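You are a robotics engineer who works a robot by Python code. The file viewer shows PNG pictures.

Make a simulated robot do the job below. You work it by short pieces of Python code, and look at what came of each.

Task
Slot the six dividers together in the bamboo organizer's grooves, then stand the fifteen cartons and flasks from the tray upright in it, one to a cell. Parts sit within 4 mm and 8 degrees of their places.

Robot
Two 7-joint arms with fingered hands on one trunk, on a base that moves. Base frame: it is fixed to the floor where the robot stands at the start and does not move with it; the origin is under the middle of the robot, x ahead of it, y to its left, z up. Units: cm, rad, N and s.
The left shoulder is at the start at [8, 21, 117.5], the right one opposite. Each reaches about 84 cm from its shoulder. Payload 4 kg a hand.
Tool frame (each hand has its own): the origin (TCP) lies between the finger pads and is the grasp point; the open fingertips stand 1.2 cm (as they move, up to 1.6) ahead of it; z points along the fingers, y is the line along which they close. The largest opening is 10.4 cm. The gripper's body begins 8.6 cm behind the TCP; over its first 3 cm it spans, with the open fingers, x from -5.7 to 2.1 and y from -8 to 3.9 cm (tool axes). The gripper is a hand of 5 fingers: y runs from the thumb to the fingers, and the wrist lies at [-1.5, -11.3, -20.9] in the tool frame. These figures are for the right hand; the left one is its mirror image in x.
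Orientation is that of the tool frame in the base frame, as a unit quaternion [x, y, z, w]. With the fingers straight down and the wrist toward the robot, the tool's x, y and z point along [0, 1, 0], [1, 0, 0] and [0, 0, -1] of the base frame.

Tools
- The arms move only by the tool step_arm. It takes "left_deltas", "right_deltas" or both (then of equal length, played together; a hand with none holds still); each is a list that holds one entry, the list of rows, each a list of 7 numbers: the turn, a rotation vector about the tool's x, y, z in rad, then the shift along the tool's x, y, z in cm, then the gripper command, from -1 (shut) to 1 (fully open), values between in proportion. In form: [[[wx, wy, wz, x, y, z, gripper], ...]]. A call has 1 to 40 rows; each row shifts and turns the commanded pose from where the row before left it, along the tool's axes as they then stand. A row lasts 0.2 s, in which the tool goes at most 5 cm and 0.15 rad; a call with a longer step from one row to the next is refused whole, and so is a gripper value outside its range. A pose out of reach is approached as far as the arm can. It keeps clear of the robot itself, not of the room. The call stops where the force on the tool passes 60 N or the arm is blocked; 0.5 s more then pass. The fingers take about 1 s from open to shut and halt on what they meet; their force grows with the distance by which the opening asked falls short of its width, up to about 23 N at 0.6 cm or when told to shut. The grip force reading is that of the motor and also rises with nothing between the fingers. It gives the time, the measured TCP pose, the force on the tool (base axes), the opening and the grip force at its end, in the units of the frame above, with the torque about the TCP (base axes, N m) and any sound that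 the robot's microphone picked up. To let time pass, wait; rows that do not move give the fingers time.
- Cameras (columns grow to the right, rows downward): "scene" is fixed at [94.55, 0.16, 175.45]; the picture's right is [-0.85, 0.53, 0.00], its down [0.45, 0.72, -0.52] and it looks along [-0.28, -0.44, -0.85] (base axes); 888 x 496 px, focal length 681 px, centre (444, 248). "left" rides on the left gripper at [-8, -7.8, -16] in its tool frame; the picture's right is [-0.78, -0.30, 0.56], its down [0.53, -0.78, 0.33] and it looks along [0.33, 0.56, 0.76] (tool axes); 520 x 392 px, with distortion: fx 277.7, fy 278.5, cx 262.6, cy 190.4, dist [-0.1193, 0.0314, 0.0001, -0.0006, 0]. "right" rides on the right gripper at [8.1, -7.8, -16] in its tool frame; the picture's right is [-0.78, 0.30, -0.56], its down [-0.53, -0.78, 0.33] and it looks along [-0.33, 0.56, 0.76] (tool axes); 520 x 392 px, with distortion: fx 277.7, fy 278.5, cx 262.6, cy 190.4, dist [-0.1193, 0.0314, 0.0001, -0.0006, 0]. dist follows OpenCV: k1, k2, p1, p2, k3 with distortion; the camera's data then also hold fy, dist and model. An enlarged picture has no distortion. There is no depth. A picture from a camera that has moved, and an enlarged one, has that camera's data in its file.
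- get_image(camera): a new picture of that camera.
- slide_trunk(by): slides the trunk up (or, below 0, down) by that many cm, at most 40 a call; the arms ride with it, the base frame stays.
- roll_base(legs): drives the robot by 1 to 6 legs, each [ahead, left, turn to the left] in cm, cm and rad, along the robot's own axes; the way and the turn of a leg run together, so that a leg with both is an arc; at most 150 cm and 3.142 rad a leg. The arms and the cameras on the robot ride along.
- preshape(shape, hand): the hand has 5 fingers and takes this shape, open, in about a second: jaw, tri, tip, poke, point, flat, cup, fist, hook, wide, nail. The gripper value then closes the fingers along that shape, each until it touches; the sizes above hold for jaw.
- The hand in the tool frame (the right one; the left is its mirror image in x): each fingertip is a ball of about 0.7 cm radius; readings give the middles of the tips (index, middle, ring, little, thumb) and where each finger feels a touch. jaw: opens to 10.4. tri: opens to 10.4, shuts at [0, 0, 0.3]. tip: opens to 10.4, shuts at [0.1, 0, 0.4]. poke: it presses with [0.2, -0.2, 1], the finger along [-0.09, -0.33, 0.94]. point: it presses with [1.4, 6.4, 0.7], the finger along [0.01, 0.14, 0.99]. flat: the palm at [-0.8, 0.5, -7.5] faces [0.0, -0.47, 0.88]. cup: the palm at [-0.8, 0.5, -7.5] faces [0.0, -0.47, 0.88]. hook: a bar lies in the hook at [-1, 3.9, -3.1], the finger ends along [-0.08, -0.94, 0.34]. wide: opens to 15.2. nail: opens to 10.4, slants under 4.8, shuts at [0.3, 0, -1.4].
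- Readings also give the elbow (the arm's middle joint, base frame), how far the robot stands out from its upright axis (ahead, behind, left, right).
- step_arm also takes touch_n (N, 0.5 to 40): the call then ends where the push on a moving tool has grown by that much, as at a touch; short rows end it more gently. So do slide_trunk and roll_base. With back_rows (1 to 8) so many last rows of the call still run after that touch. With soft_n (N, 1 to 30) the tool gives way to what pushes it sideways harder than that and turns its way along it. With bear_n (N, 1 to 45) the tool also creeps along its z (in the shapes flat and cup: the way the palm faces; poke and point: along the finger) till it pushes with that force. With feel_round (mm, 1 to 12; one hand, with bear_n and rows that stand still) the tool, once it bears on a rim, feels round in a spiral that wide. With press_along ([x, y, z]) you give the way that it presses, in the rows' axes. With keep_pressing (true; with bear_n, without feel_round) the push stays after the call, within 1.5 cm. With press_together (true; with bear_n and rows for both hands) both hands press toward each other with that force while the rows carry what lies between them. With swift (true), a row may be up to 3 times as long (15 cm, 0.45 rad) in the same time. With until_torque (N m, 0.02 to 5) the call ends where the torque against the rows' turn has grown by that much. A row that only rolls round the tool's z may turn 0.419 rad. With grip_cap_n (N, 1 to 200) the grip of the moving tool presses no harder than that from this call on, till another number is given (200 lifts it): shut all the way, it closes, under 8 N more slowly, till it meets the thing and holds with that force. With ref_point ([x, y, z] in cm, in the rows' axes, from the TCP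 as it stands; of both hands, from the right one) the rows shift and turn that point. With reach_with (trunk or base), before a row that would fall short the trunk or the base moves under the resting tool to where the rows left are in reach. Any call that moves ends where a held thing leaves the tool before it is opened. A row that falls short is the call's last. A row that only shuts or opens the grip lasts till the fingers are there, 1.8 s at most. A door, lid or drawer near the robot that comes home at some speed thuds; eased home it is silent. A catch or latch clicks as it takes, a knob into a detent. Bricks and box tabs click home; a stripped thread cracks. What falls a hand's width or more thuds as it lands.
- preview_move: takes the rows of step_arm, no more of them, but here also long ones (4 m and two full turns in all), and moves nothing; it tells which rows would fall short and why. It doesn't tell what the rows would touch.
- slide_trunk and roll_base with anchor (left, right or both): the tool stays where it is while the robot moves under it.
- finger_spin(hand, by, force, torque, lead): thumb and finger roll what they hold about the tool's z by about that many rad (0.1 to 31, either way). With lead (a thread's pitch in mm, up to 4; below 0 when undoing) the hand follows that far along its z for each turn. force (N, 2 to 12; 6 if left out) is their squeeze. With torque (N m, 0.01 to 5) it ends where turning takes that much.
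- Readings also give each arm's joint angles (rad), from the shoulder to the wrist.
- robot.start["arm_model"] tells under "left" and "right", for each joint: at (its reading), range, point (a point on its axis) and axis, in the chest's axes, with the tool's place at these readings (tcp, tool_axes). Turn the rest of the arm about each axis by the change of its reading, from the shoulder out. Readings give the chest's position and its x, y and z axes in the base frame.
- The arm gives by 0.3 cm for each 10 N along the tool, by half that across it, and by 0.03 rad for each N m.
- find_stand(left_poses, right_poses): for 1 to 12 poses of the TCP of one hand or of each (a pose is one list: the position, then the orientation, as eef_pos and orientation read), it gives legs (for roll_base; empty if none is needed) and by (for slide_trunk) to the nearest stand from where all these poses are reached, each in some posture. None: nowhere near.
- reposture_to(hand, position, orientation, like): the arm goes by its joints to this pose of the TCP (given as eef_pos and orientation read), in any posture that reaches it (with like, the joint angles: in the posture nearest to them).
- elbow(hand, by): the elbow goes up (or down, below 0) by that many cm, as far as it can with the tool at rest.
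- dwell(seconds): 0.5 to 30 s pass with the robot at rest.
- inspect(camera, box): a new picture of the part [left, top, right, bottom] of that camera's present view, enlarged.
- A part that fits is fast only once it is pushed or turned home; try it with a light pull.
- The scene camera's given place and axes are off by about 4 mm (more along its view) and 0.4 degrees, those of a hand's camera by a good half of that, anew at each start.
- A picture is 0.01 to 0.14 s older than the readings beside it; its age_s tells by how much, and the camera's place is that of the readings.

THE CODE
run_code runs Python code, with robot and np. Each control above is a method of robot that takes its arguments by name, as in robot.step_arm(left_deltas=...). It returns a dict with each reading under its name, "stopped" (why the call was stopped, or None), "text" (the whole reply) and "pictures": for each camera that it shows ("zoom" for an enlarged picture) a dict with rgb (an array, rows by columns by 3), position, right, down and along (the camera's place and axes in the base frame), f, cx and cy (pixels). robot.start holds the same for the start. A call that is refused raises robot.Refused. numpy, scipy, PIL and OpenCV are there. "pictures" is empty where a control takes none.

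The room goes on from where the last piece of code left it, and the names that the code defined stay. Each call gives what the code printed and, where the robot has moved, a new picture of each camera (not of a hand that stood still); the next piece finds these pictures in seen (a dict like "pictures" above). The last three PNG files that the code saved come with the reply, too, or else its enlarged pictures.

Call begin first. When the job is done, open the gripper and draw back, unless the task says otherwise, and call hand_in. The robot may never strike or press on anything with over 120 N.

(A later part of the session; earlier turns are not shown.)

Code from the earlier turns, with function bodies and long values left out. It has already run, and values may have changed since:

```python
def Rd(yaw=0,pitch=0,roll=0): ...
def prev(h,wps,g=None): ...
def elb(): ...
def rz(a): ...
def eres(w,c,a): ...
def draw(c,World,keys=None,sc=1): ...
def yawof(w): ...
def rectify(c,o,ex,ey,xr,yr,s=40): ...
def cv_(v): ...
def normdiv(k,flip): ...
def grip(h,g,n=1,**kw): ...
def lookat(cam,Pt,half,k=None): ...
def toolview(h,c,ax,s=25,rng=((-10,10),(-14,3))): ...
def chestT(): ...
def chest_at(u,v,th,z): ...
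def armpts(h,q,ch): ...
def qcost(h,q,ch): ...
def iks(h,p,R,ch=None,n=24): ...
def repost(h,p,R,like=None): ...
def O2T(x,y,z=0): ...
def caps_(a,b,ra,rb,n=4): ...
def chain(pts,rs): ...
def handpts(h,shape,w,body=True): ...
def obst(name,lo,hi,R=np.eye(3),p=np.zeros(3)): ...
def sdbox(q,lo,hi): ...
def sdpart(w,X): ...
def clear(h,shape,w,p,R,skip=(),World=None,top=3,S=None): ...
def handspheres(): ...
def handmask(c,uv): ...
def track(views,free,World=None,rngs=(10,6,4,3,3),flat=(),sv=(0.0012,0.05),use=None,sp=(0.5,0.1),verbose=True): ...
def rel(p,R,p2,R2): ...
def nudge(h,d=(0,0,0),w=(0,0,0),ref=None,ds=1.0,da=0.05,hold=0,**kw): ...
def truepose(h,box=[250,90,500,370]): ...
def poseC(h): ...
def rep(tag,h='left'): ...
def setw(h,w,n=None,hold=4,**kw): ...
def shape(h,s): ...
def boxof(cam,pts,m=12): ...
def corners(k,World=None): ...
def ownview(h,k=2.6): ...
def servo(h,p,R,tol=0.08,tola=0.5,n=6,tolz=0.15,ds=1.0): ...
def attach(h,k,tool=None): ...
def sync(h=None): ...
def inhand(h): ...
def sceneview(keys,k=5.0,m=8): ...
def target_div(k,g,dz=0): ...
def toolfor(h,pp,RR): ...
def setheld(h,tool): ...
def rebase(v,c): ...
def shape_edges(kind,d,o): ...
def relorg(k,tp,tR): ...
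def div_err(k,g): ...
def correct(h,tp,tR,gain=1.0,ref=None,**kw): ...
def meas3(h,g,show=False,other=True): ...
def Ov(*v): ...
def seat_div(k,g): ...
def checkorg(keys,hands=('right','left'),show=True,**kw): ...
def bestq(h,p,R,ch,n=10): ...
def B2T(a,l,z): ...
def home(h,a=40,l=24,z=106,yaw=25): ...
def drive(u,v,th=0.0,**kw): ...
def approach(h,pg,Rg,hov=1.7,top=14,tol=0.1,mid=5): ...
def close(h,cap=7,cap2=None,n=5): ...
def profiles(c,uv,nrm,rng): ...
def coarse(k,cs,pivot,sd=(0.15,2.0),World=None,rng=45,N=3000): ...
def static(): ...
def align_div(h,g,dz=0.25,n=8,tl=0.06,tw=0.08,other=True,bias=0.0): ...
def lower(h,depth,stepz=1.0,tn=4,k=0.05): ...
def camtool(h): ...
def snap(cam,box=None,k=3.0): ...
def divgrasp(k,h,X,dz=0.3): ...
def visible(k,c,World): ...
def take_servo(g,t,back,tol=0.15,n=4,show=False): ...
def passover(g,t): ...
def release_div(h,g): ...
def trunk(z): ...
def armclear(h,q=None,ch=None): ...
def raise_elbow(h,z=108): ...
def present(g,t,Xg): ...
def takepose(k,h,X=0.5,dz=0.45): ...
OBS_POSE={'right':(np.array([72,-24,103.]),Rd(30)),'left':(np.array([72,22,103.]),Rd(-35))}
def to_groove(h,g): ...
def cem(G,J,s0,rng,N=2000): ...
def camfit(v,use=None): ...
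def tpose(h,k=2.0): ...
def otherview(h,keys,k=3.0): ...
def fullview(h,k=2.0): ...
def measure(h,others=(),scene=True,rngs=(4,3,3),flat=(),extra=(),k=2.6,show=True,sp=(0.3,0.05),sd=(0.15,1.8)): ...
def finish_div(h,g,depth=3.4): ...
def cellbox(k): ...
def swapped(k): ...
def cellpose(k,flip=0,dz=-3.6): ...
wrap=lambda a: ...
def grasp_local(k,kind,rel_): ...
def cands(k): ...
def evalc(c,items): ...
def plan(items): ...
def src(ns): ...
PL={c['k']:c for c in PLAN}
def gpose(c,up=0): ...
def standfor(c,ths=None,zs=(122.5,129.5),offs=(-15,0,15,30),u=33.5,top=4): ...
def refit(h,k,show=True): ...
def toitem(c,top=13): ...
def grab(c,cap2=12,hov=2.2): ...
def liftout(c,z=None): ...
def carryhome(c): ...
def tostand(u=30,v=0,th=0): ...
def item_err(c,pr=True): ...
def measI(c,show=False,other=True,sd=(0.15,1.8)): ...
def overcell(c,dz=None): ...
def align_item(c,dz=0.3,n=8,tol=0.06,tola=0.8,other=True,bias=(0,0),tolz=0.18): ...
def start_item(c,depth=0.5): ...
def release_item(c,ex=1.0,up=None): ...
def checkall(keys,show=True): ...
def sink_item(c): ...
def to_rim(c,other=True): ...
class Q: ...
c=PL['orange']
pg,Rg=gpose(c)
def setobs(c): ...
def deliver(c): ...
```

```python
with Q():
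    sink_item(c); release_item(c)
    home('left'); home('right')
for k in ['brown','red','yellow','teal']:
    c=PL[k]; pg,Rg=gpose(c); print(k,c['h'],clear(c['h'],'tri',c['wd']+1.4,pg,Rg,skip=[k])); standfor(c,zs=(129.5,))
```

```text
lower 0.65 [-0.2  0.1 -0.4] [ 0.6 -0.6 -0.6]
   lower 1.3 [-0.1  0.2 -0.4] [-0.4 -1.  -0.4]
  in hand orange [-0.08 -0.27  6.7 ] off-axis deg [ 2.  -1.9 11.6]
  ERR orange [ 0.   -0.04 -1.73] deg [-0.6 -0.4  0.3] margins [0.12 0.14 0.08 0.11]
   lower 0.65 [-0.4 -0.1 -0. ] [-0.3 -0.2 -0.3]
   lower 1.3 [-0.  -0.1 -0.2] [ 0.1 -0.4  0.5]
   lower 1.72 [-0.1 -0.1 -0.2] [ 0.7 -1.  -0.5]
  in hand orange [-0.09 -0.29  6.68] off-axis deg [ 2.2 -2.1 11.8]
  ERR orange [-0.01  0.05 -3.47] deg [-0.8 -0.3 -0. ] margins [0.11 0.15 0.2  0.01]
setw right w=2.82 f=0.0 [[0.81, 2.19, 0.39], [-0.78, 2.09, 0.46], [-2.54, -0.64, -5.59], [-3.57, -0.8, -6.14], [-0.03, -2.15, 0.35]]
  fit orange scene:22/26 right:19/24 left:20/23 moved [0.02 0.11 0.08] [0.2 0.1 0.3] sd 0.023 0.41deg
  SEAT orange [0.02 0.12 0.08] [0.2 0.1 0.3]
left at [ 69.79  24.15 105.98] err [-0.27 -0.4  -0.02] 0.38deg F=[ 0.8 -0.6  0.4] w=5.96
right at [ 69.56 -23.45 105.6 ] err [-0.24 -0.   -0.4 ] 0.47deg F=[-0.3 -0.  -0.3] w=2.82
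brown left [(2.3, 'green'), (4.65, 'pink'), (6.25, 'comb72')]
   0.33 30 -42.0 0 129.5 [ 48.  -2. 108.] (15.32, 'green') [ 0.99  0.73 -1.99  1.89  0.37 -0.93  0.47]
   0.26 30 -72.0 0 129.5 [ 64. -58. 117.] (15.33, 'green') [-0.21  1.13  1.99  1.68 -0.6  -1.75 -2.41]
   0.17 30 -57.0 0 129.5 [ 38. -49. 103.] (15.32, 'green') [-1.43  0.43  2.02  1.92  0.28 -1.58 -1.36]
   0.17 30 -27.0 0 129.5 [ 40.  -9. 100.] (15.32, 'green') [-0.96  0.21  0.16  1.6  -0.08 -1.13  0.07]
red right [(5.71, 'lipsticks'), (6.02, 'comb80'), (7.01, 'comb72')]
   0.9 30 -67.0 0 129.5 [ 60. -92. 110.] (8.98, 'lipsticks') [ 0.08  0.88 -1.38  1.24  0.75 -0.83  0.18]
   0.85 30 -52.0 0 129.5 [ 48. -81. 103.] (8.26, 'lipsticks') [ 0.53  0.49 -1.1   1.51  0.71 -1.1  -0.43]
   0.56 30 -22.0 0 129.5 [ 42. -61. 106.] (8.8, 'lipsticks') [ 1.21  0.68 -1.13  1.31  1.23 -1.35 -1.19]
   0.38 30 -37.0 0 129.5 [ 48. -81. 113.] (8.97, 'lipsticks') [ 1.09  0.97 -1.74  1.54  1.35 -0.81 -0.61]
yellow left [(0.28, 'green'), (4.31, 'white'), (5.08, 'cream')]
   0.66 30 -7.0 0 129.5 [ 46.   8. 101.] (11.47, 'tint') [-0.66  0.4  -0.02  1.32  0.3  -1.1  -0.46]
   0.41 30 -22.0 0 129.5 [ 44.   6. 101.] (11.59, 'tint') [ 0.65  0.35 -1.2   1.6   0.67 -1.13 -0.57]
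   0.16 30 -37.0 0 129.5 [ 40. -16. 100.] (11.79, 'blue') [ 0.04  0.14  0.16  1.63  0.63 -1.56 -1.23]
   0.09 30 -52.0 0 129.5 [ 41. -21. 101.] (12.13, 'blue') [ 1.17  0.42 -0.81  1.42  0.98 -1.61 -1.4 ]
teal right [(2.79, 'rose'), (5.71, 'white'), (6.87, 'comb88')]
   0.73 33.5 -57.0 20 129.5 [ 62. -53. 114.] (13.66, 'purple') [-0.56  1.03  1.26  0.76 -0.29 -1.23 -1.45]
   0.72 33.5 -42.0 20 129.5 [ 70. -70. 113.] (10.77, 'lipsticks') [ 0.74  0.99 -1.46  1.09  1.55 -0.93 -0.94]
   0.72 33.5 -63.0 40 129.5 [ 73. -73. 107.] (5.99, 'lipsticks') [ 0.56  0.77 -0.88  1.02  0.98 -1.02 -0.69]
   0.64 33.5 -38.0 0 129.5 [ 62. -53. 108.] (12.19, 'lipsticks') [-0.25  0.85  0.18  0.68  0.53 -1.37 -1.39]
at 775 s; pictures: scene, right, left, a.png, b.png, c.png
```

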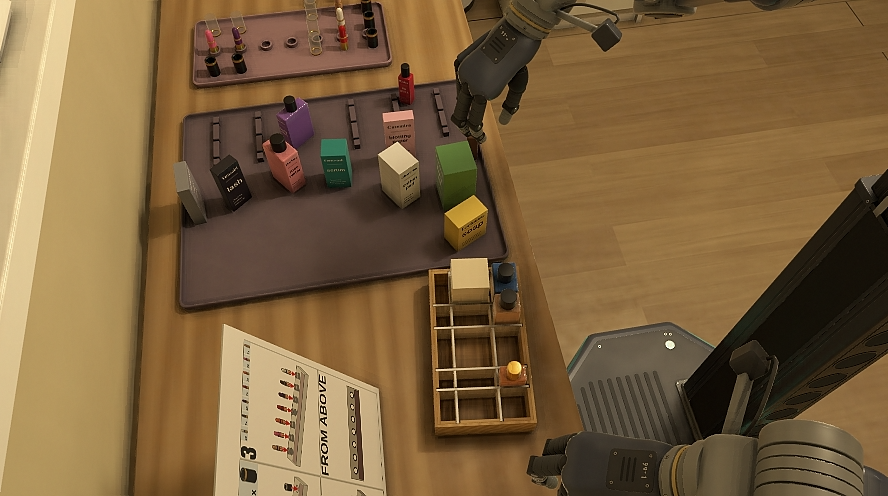

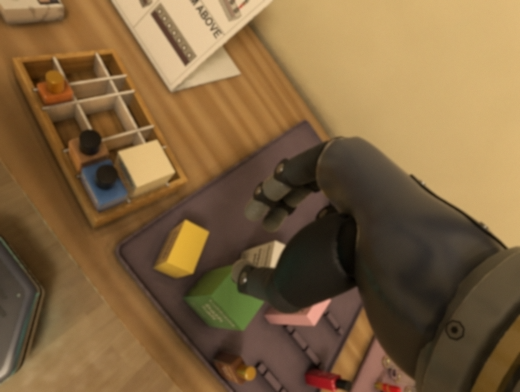

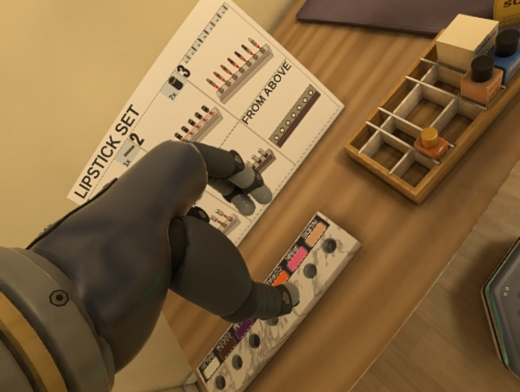

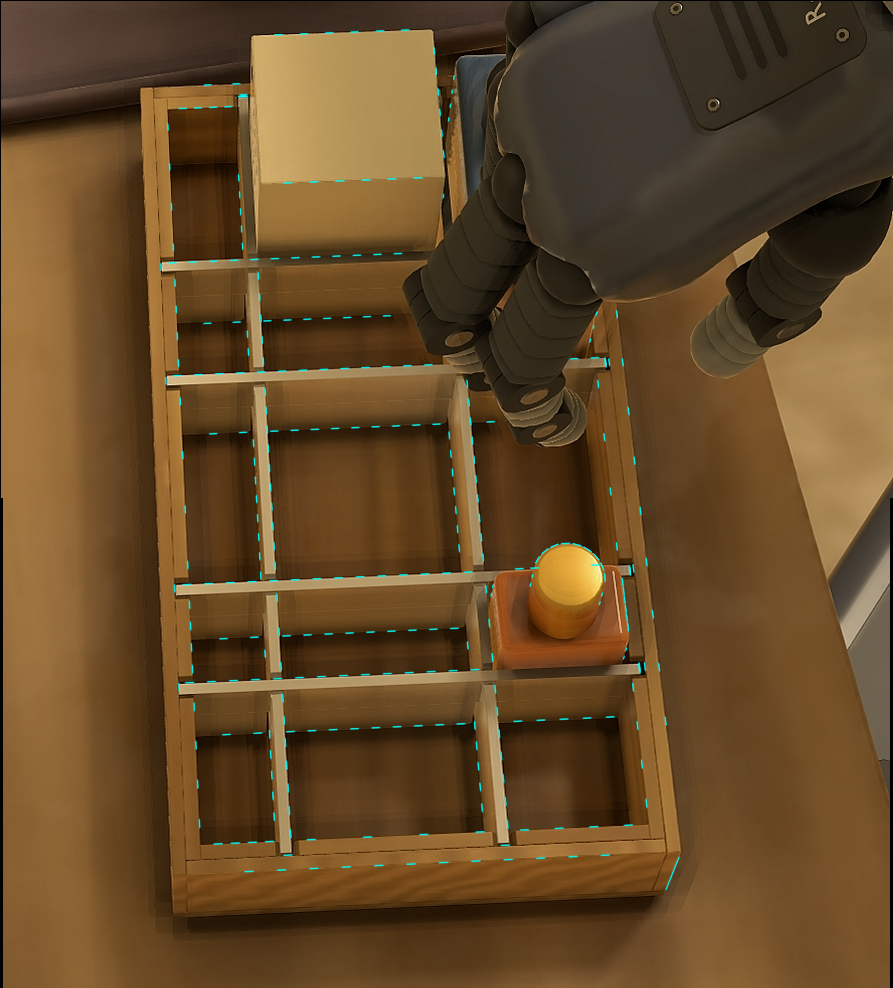

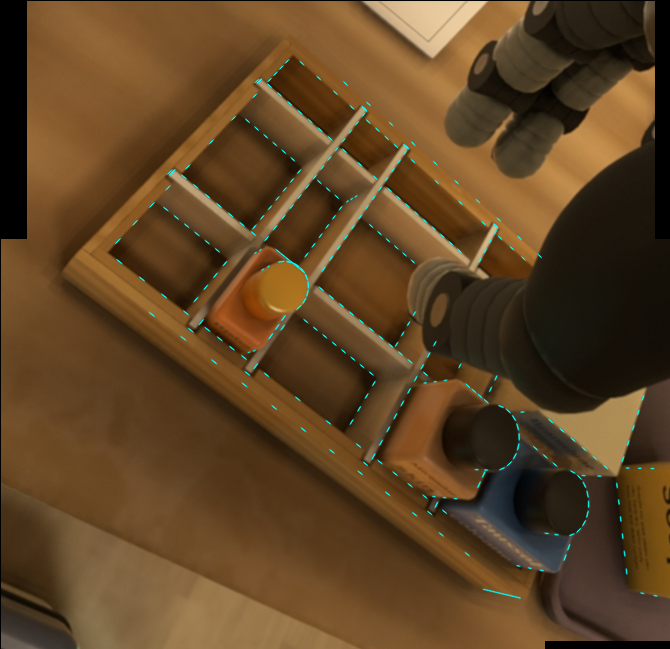

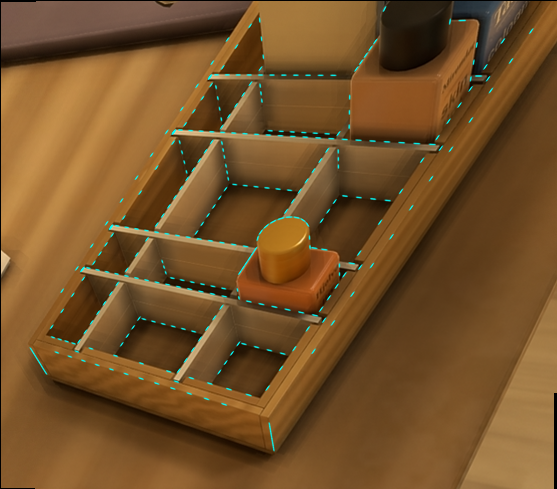

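```python
c=PL['brown']
with Q():
    tostand(27.5,-38,0); pg,Rg=gpose(c); print(prev('left',[(pg+[0,0,13],Rg),(pg,Rg)]))
    toitem(c); assert armclear('left')[0]>5; grab(c,cap2=9)
```

```text
drive None [ 27.9 -38.9] 0.1
every row is in reach
setw left w=2.91 f=0.0 [[-0.86, 2.24, 0.45], [0.91, 2.21, 0.37], [2.45, -0.75, -5.54], [3.65, -0.8, -6.16], [0.01, -2.17, 0.3]]
left at [ 68.06 -38.51 101.26] err [-0.17  0.16  0.11] 0.15deg F=[-0.8  0.   0.5] w=2.91
{'left': array([ 52.,  -4., 109.]), 'right': array([ 36., -82., 109.])} (19.31, 'tint')
{'left': array([ 48.,  -4., 107.]), 'right': array([ 36., -82., 109.])} (19.74, 'blue')
servo left 3 err [-0.   -0.03  0.04] [ 0.01  0.1  -0.27]
at grasp [ 0.108 -0.045 -0.019] [ 0.05  0.05 -0.23] [0.22, -0.03, -0.4]
closed left w=0.40 f=9.0 touch [[-0.53, 0.48, 0.43], [0.57, 0.55, 0.39], None, None, [0.03, -0.8, 0.26]] F [0.07, 0.04, -0.06]
  in hand brown [ 0.23 -0.28  7.53] off-axis deg [  2.7   1.3 -28.9]
  moved by closing [0.234 0.117 0.017] [ 1.2   0.32 -1.27]
  F [-0.09, -0.22, -0.49] 0.4
  fit brown left:31/31 scene:11/15 moved [-0.02 -0.    0.  ] [-0.   0.   0.8] sd 0.014 0.41deg
  in hand brown [ 0.32 -0.3   7.55] off-axis deg [  2.8   2.  -29.1]
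  lifted [0.217 0.192 1.566] [ 1.77  0.31 -1.08]
at 794 s; pictures: scene, right, left, a.png, b.png
```

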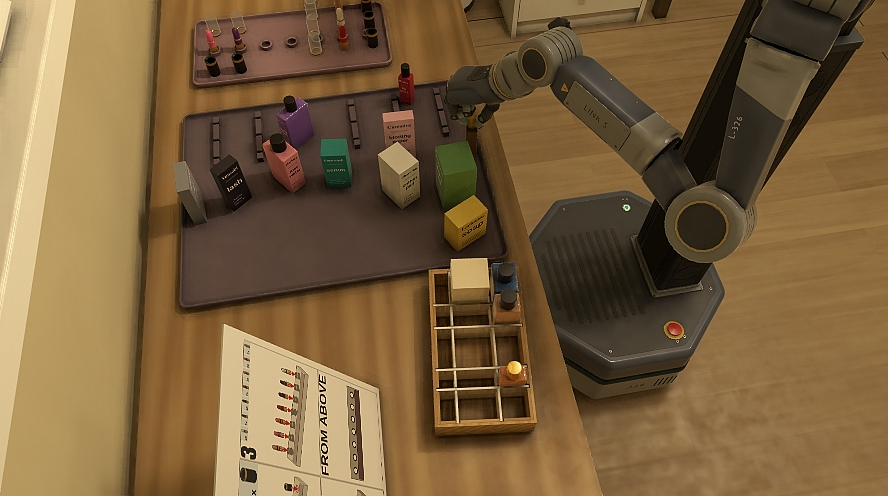

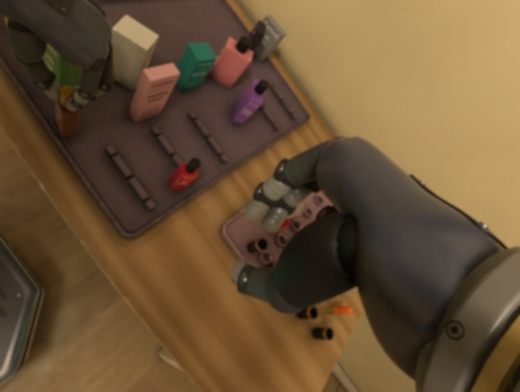

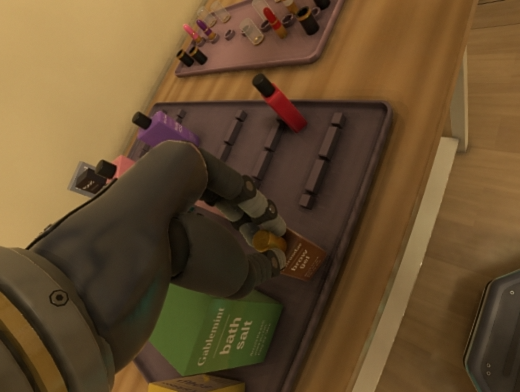

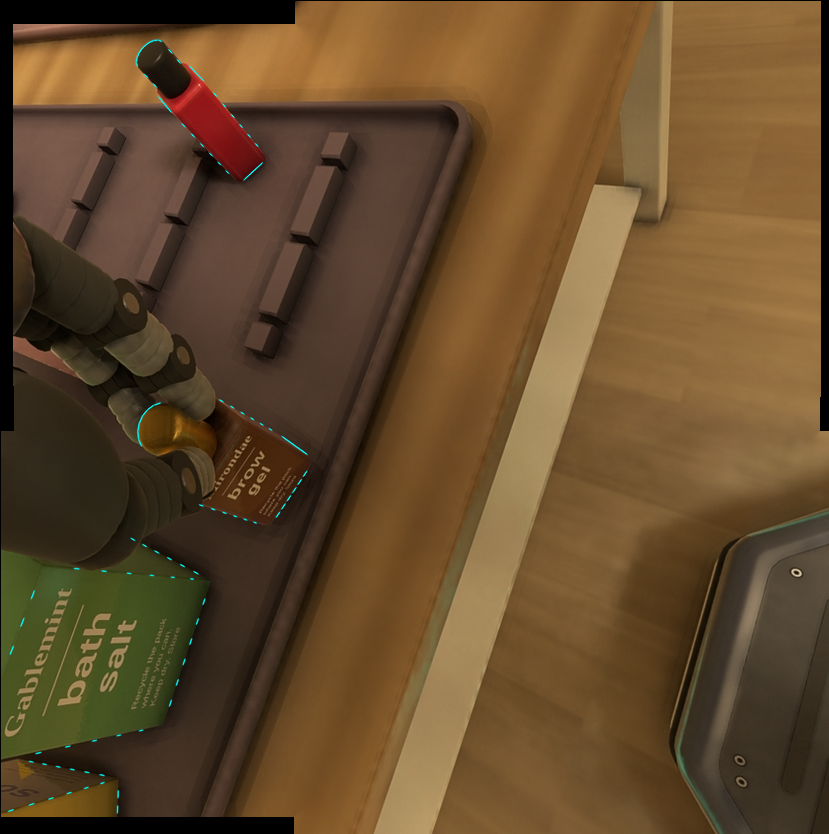

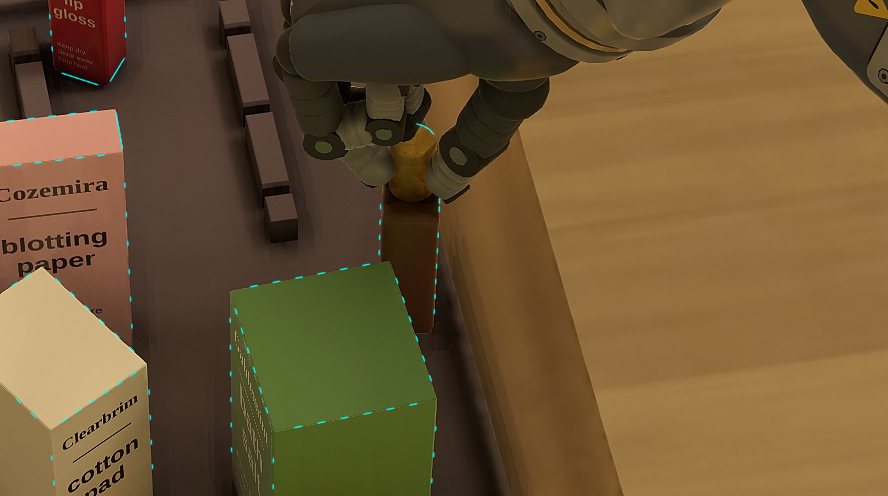

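```python
with Q():
    liftout(c); carryhome(c); tostand(); deliver(c)
```

```text
left at [ 67.67 -14.6  106.  ] err [-0.14  0.18 -0.  ] 0.26deg F=[ 0.2  0.7 -1. ] w=0.37
drive None [30.1 -1.1] 0.3
right at [ 72.1  -28.15 103.1 ] err [0.1  0.26 0.1 ] 0.29deg F=[ 0.1  0.  -0.4] w=2.82
left at [ 79.13  -6.39 101.83] err [ 0.23  0.07 -0.22] 0.24deg F=[-1.  -0.3 -0.1] w=0.35
left at [78.71 -6.76 99.09] err [-0.19 -0.29  0.05] 0.24deg F=[-0.1 -0.2  0.2] w=0.35
{'left': array([ 59.,  29., 111.]), 'right': array([ 38., -44., 109.])} (23.31, 'holder') [0.319, 0.902, -1.307, 1.648, 0.576, -1.199, 0.531]
  in hand brown [ 0.41 -0.33  7.51] off-axis deg [  2.3   2.9 -26.3]
  ERR brown [-0.24 -0.1   7.15] deg [ 0.9 -0.6 -2.7] margins [-0.21  0.26 -0.05  0.16]
  in hand brown [ 0.52 -0.32  7.44] off-axis deg [  2.3   3.8 -24. ]
  ERR brown [0.1  0.14 6.63] deg [ 1.1 -0.6 -2.3] margins [ 0.14 -0.07  0.2  -0.08]
  in hand brown [ 0.54 -0.3   7.43] off-axis deg [  2.1   4.  -22.8]
  ERR brown [-0.03  0.11  6.41] deg [ 0.7 -0.2 -2. ] margins [ 0.02  0.07  0.18 -0.05]
  in hand brown [ 0.56 -0.38  7.42] off-axis deg [  2.7   4.4 -22.8]
  ERR brown [-0.03  0.08  6.37] deg [ 0.5  0.4 -0.7] margins [0.05 0.1  0.17 0.  ]
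  in hand brown [ 0.55 -0.38  7.4 ] off-axis deg [  2.6   4.4 -23.9]
  ERR brown [ 0.02 -0.05  4.38] deg [0.4 0.3 0.4] margins [0.11 0.07 0.05 0.14]
  in hand brown [ 0.46 -0.3   7.42] off-axis deg [  2.    3.2 -25.2]
  ERR brown [-0.03 -0.01  2.01] deg [-0.9 -0.   1.6] margins [0.03 0.08 0.07 0.08]
  in hand brown [ 0.45 -0.26  7.56] off-axis deg [  2.3   2.7 -25.5]
  ERR brown [ 0.09 -0.16  0.27] deg [-1.4  0.5  1.9] margins [ 0.14 -0.04 -0.09  0.23]
  in hand brown [ 0.43 -0.29  7.53] off-axis deg [  2.5   2.6 -25.3]
  ERR brown [ 0.01 -0.05  0.31] deg [-0.4  0.1  0.7] margins [0.09 0.07 0.04 0.14]
aligned True
  F [ 0.04  0.02 -0.12]
  fit brown left:16/22 scene:9/12 right:14/20 moved [-0.06 -0.02 -0.03] [-0.2  0.5 -0.8] sd 0.028 0.60deg
  fit org left:47/48 scene:72/73 right:121/127 moved [ 0. -0.  0.] [ 0. -0. -0.] sd 0.003 0.02deg
  in hand brown [ 0.38 -0.35  7.55] off-axis deg [  3.1   2.3 -22.8]
  ERR brown [-0.06  0.12 -0.47] deg [-0.5  0.7 -1.8] margins [-0.    0.1   0.2  -0.06]
at 817 s; pictures: scene, right, left, a.png, b.png, c.png
```

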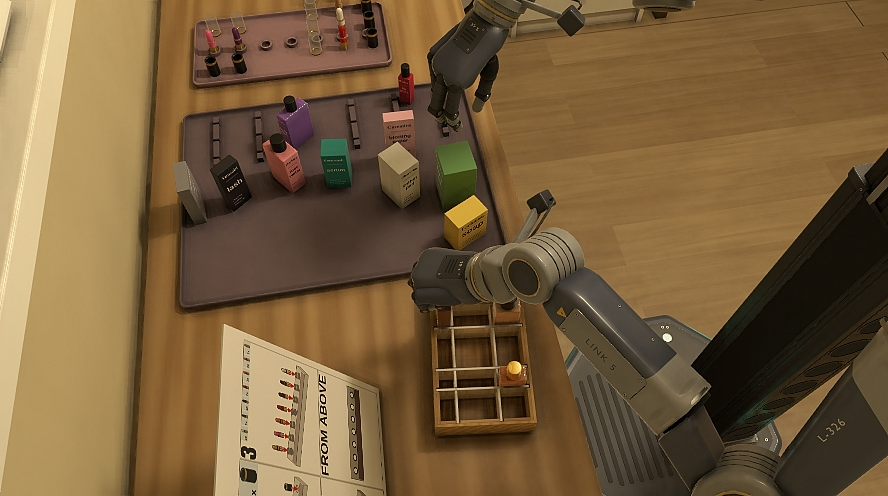

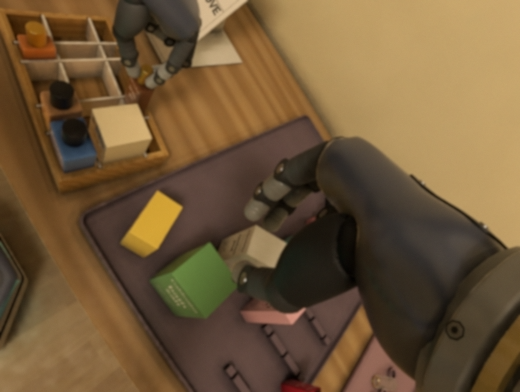

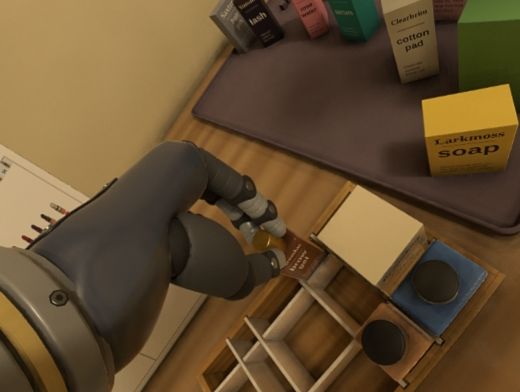

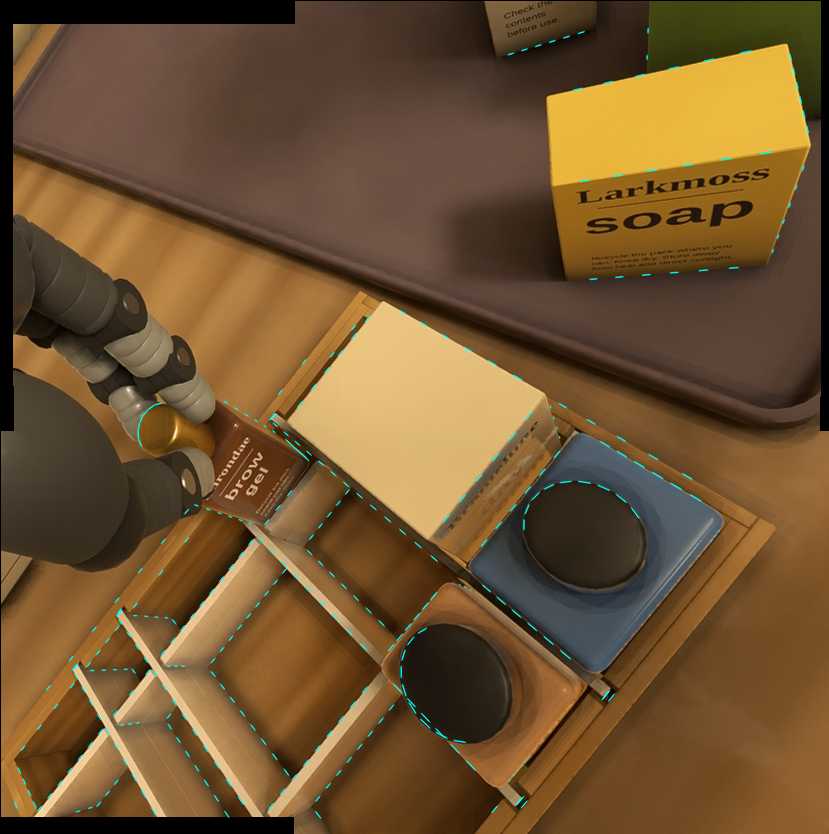

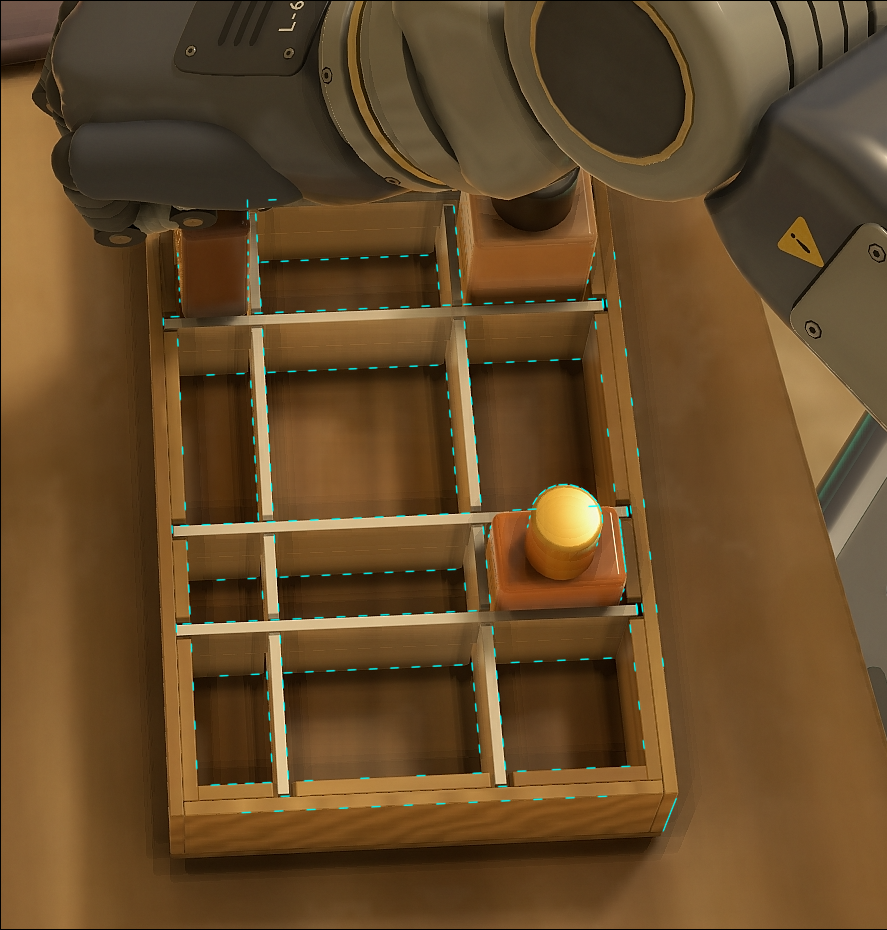

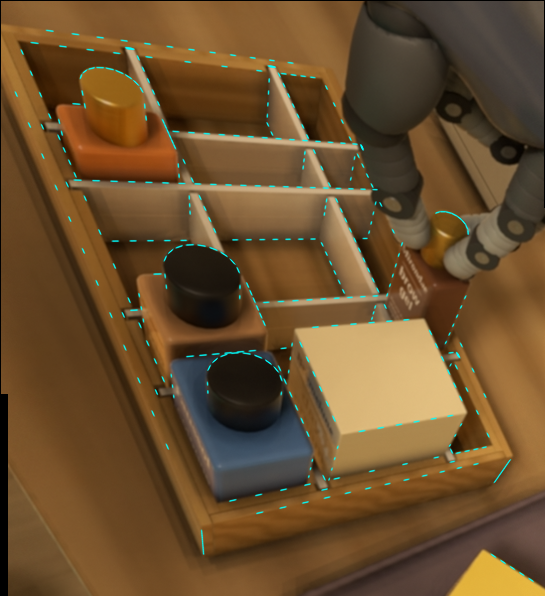

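```python
with Q():
    sink_item(c); release_item(c)
    home('left'); home('right')
```

```text
lower 0.65 [-0.2 -0.4 -0.1] [-0.4  0.4 -0.4]
   lower 1.3 [-0.   0.2 -0.4] [ 0.5  0.7 -0.5]
  in hand brown [ 0.45 -0.36  7.49] off-axis deg [  2.8   2.9 -22. ]
  ERR brown [-0.03  0.13 -1.75] deg [ 0.1  0.3 -2.6] margins [ 0.01  0.04  0.18 -0.07]
   lower 0.65 [ 0.1 -0.2 -0.2] [0.6 0.1 0.4]
   lower 1.3 [-0.5 -0.4 -0. ] [-0.6  1.2  0.2]
   lower 1.7 [ 0.1 -0.2 -0.6] [-0.3  1.1 -0.2]
  in hand brown [ 0.43 -0.39  7.42] off-axis deg [  2.9   3.  -21.3]
  ERR brown [-0.06  0.18 -3.34] deg [ 0.2  0.5 -3.3] margins [-0.02  0.04  0.21 -0.11]
setw left w=2.57 f=0.1 [[-0.75, 1.94, 0.37], [0.8, 2.0, 0.42], [2.47, -0.66, -5.63], [3.76, -0.85, -6.18], [-0.03, -2.09, 0.33]]
  fit brown scene:20/24 right:15/23 left:20/25 moved [-0.03  0.04 -0.02] [ 0.4  0.4 -1. ] sd 0.032 0.32deg
  SEAT brown [-0.03  0.04 -0.02] [ 0.3  0.4 -1. ]
left at [ 70.47  22.98 105.87] err [ 0.47 -0.12 -0.13] 0.32deg F=[ 0.1  0.  -0.1] w=2.57
right at [ 70.57 -25.   105.98] err [ 0.3  -0.1  -0.02] 0.37deg F=[ 0.4  0.8 -0.8] w=2.82
at 835 s; pictures: scene, right, left, a.png, b.png, c.png
```

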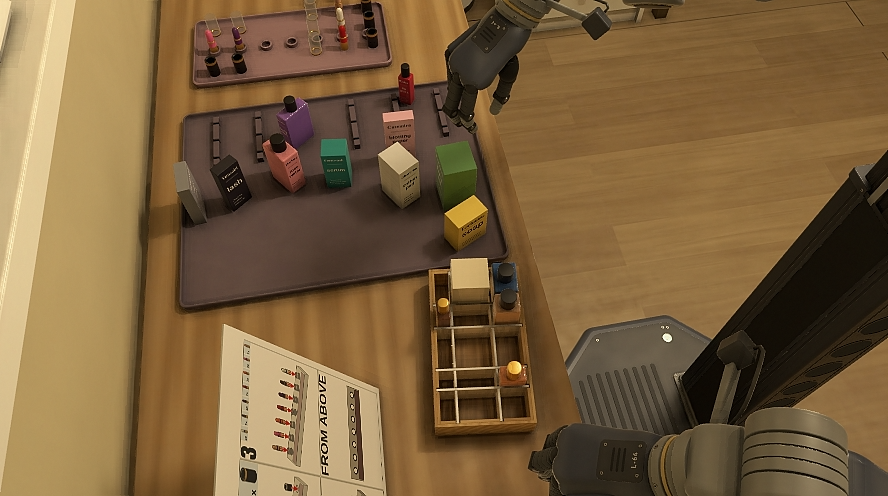

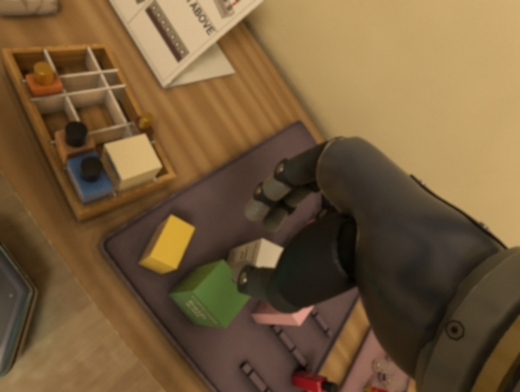

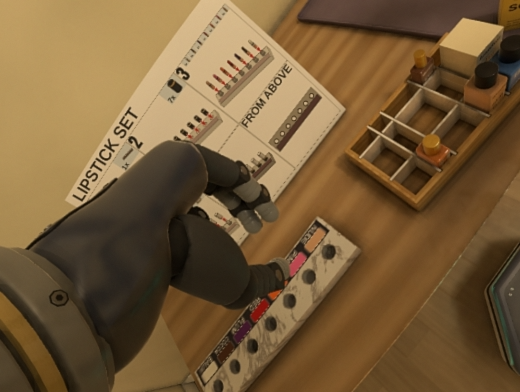

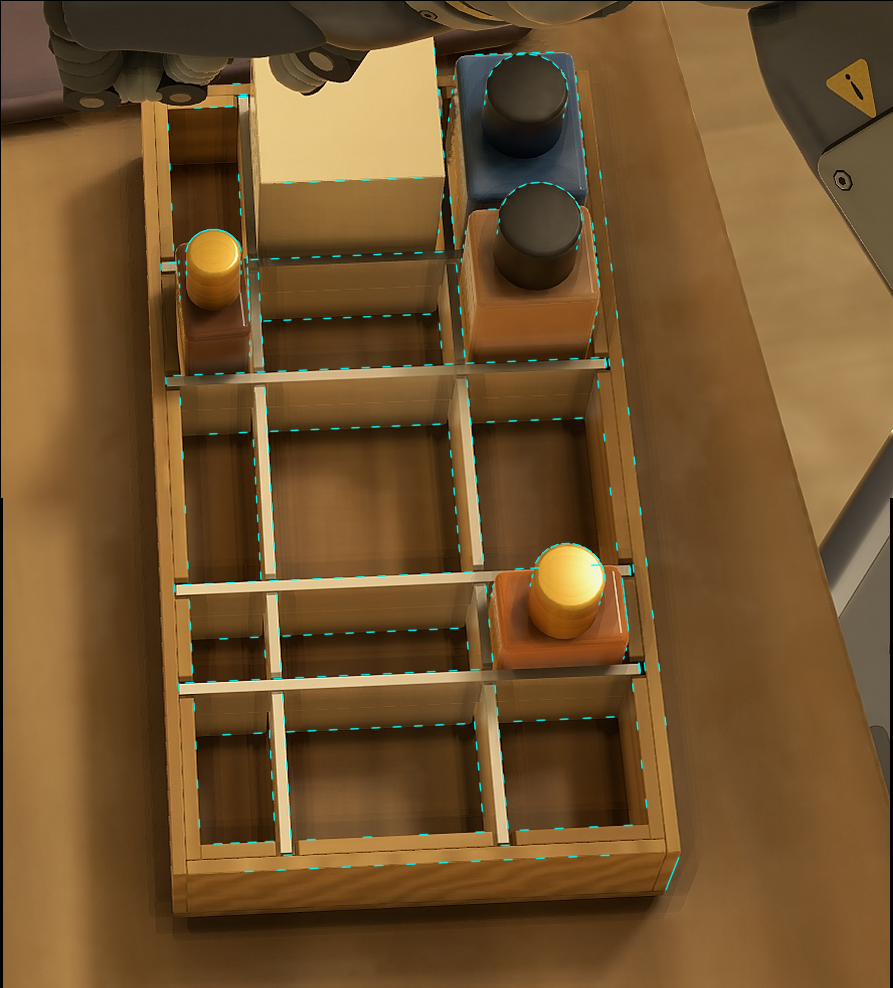

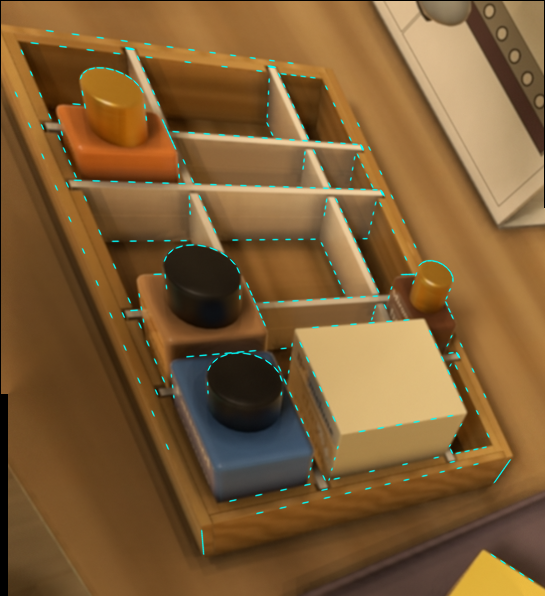

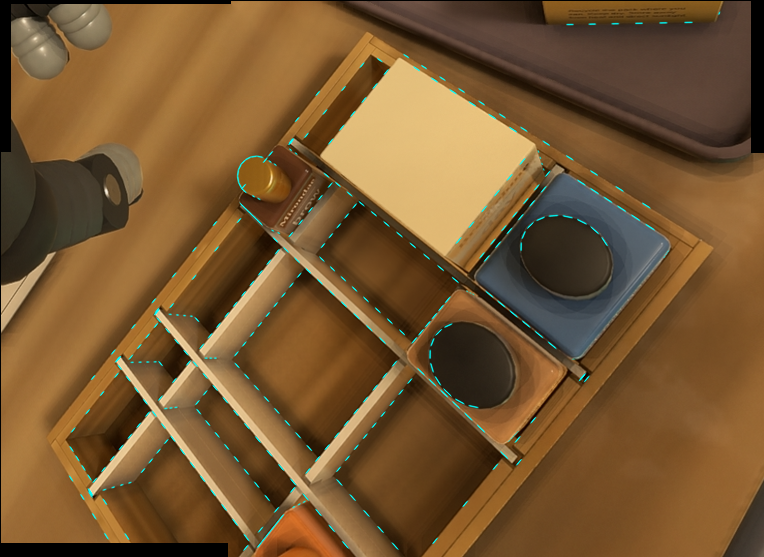

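```python
c=PL['red']
with Q():
    tostand(30,-45,0); pg,Rg=gpose(c); print(prev('right',[(pg+[0,0,13],Rg),(pg,Rg)]))
    toitem(c); assert armclear('right')[0]>5; grab(c,cap2=9)
```

```text
drive None [ 29.9 -46. ] 0.8
every row is in reach
right at [ 77.71 -52.85 102.06] err [0.16 0.28 0.29] 0.45deg F=[-0.4 -0.3  0.9] w=2.82
{'left': array([ 39.,  -2., 110.]), 'right': array([ 54., -85., 111.])} (17.46, 'lipsticks')
{'left': array([ 40.,  -2., 110.]), 'right': array([ 51., -84., 108.])} (14.35, 'lipsticks')
servo right 3 err [-0.01  0.01  0.06] [-0.33  0.02  0.31]
at grasp [-0.041  0.019 -0.009] [-0.38  0.02  0.31] [-0.23, -0.78, 0.2]
closed right w=0.68 f=9.0 touch [[0.52, 0.45, 0.44], [-0.69, 0.68, 0.4], None, None, [-0.02, -0.69, 0.29]] F [0.38, 0.11, -0.02]
  in hand red [-0.14 -0.36  8.12] off-axis deg [ 2.7 -0.4  3.3]
  moved by closing [ 0.02  -0.162  0.038] [-1.11  0.16 -3.04]
  F [0.23, 0.24, -0.27] 0.68
  fit red right:29/31 scene:24/24 moved [-0.04  0.02  0.  ] [ 0.2  0.4 -0.1] sd 0.013 0.69deg
  in hand red [-0.15 -0.38  8.12] off-axis deg [ 2.9 -0.3  3.3]
  lifted [ 0.161 -0.193  1.465] [-1.15  0.32 -3.01]
at 851 s; pictures: scene, right, left, a.png, b.png
```

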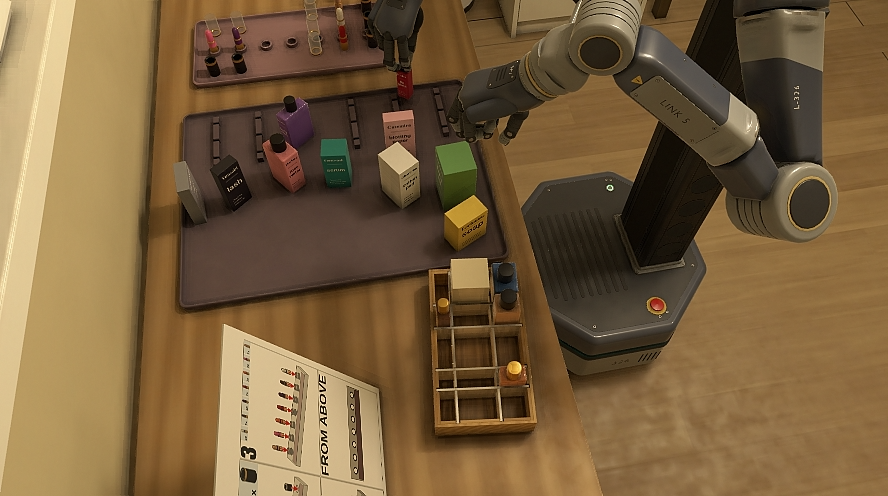

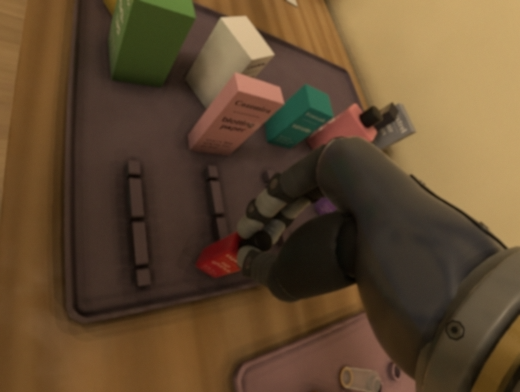

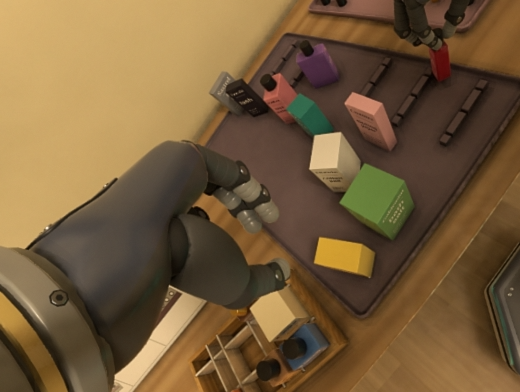

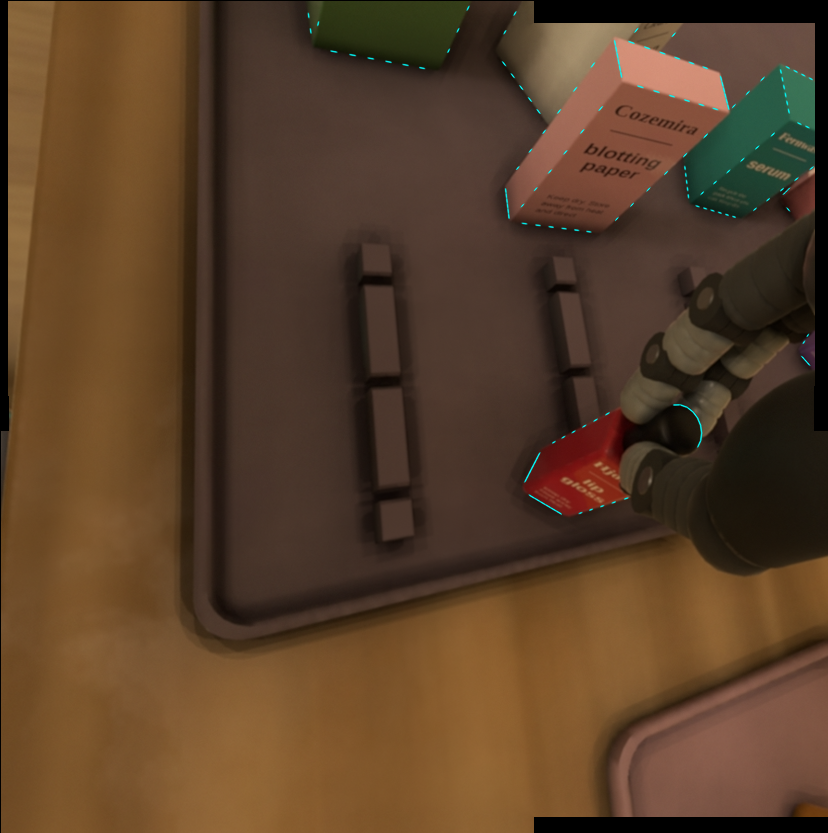

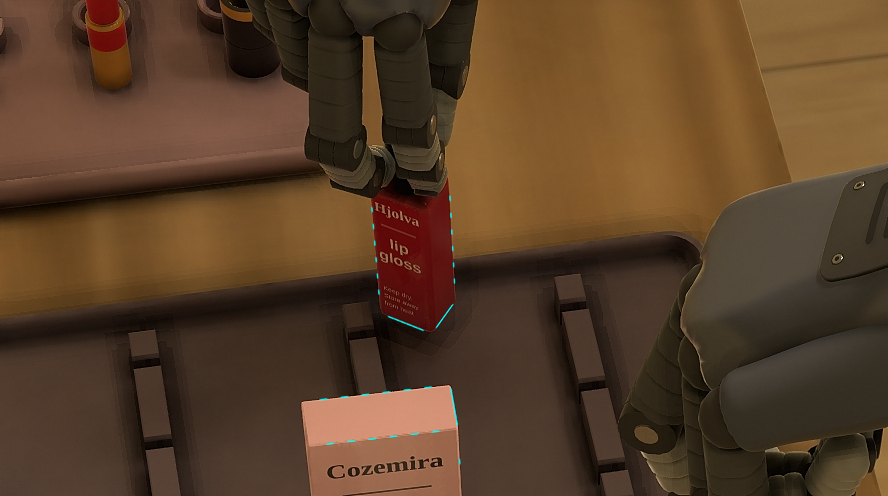

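```python
with Q():
    liftout(c); carryhome(c); tostand(); deliver(c)
```

```text
right at [ 70.15 -69.67 105.8 ] err [-0.03 -0.22 -0.2 ] 0.55deg F=[ 0.5 -0.2  0. ] w=0.67
drive None [29.7  0.3] 0.4
left at [ 72.07  28.48 102.83] err [ 0.07  0.26 -0.17] 0.23deg F=[0.6 0.1 0. ] w=2.57
right at [ 80.53   3.46 102.82] err [0.18 0.12 0.2 ] 0.14deg F=[ 0.  -0.3  0.4] w=0.65
right at [80.4   3.2  99.47] err [ 0.06 -0.15 -0.14] 0.14deg F=[ 0.4  0.3 -0.7] w=0.65
{'left': array([ 38.,  44., 109.]), 'right': array([ 60., -25., 110.])} (15.81, 'green') [0.126, 0.874, -1.22, 1.611, 0.176, -1.641, 1.201]
  in hand red [-0.18 -0.31  8.13] off-axis deg [2.6 0.  3.2]
  ERR red [ 0.09 -0.1   6.94] deg [ 0.2 -0.3  0.2] margins [0.19 0.01 0.05 0.24]
  in hand red [-0.21 -0.29  8.13] off-axis deg [ 2.6 -0.1  2.8]
  ERR red [0.04 0.04 6.18] deg [-0.1  0.2  0.1] margins [0.14 0.06 0.19 0.1 ]
  in hand red [-0.2  -0.33  8.15] off-axis deg [ 2.7 -0.2  2.4]
  ERR red [-0.07 -0.06  3.87] deg [-0.1  0.4  0.4] margins [0.02 0.16 0.08 0.2 ]
  in hand red [-0.17 -0.32  8.19] off-axis deg [2.7 0.  3. ]
  ERR red [-0.12  0.02  1.66] deg [ 0.1  0.4 -0.2] margins [-0.02  0.21  0.16  0.12]
  in hand red [-0.16 -0.33  8.18] off-axis deg [2.8 0.  2.4]
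  ERR red [0.03 0.08 0.42] deg [0.1 0.5 0.4] margins [0.12 0.07 0.22 0.06]
  in hand red [-0.18 -0.31  8.21] off-axis deg [2.7 0.  3.4]
  ERR red [ 0.11 -0.06  0.31] deg [ 0.  -0.  -0.6] margins [ 0.2  -0.02  0.08  0.19]
  in hand red [-0.16 -0.33  8.17] off-axis deg [2.7 0.  2.4]
  ERR red [-0.01 -0.02  0.37] deg [ 0.  -0.   0.4] margins [0.08 0.1  0.12 0.16]
aligned True
  F [ 0.09 -0.08 -0.04]
  fit red right:18/20 scene:14/15 left:18/20 moved [-0.05 -0.   -0.02] [ 0.   0.3 -0.8] sd 0.031 1.19deg
  fit org right:35/38 scene:67/69 left:97/101 moved [ 0. -0.  0.] [0. 0. 0.] sd 0.003 0.02deg
  in hand red [-0.29 -0.26  8.19] off-axis deg [ 2.3 -0.9  3.1]
  ERR red [ 0.1  -0.05 -0.47] deg [-0.9 -0.5 -0.3] margins [0.19 0.   0.1  0.18]
at 871 s; pictures: scene, right, left, a.png, b.png, c.png
```

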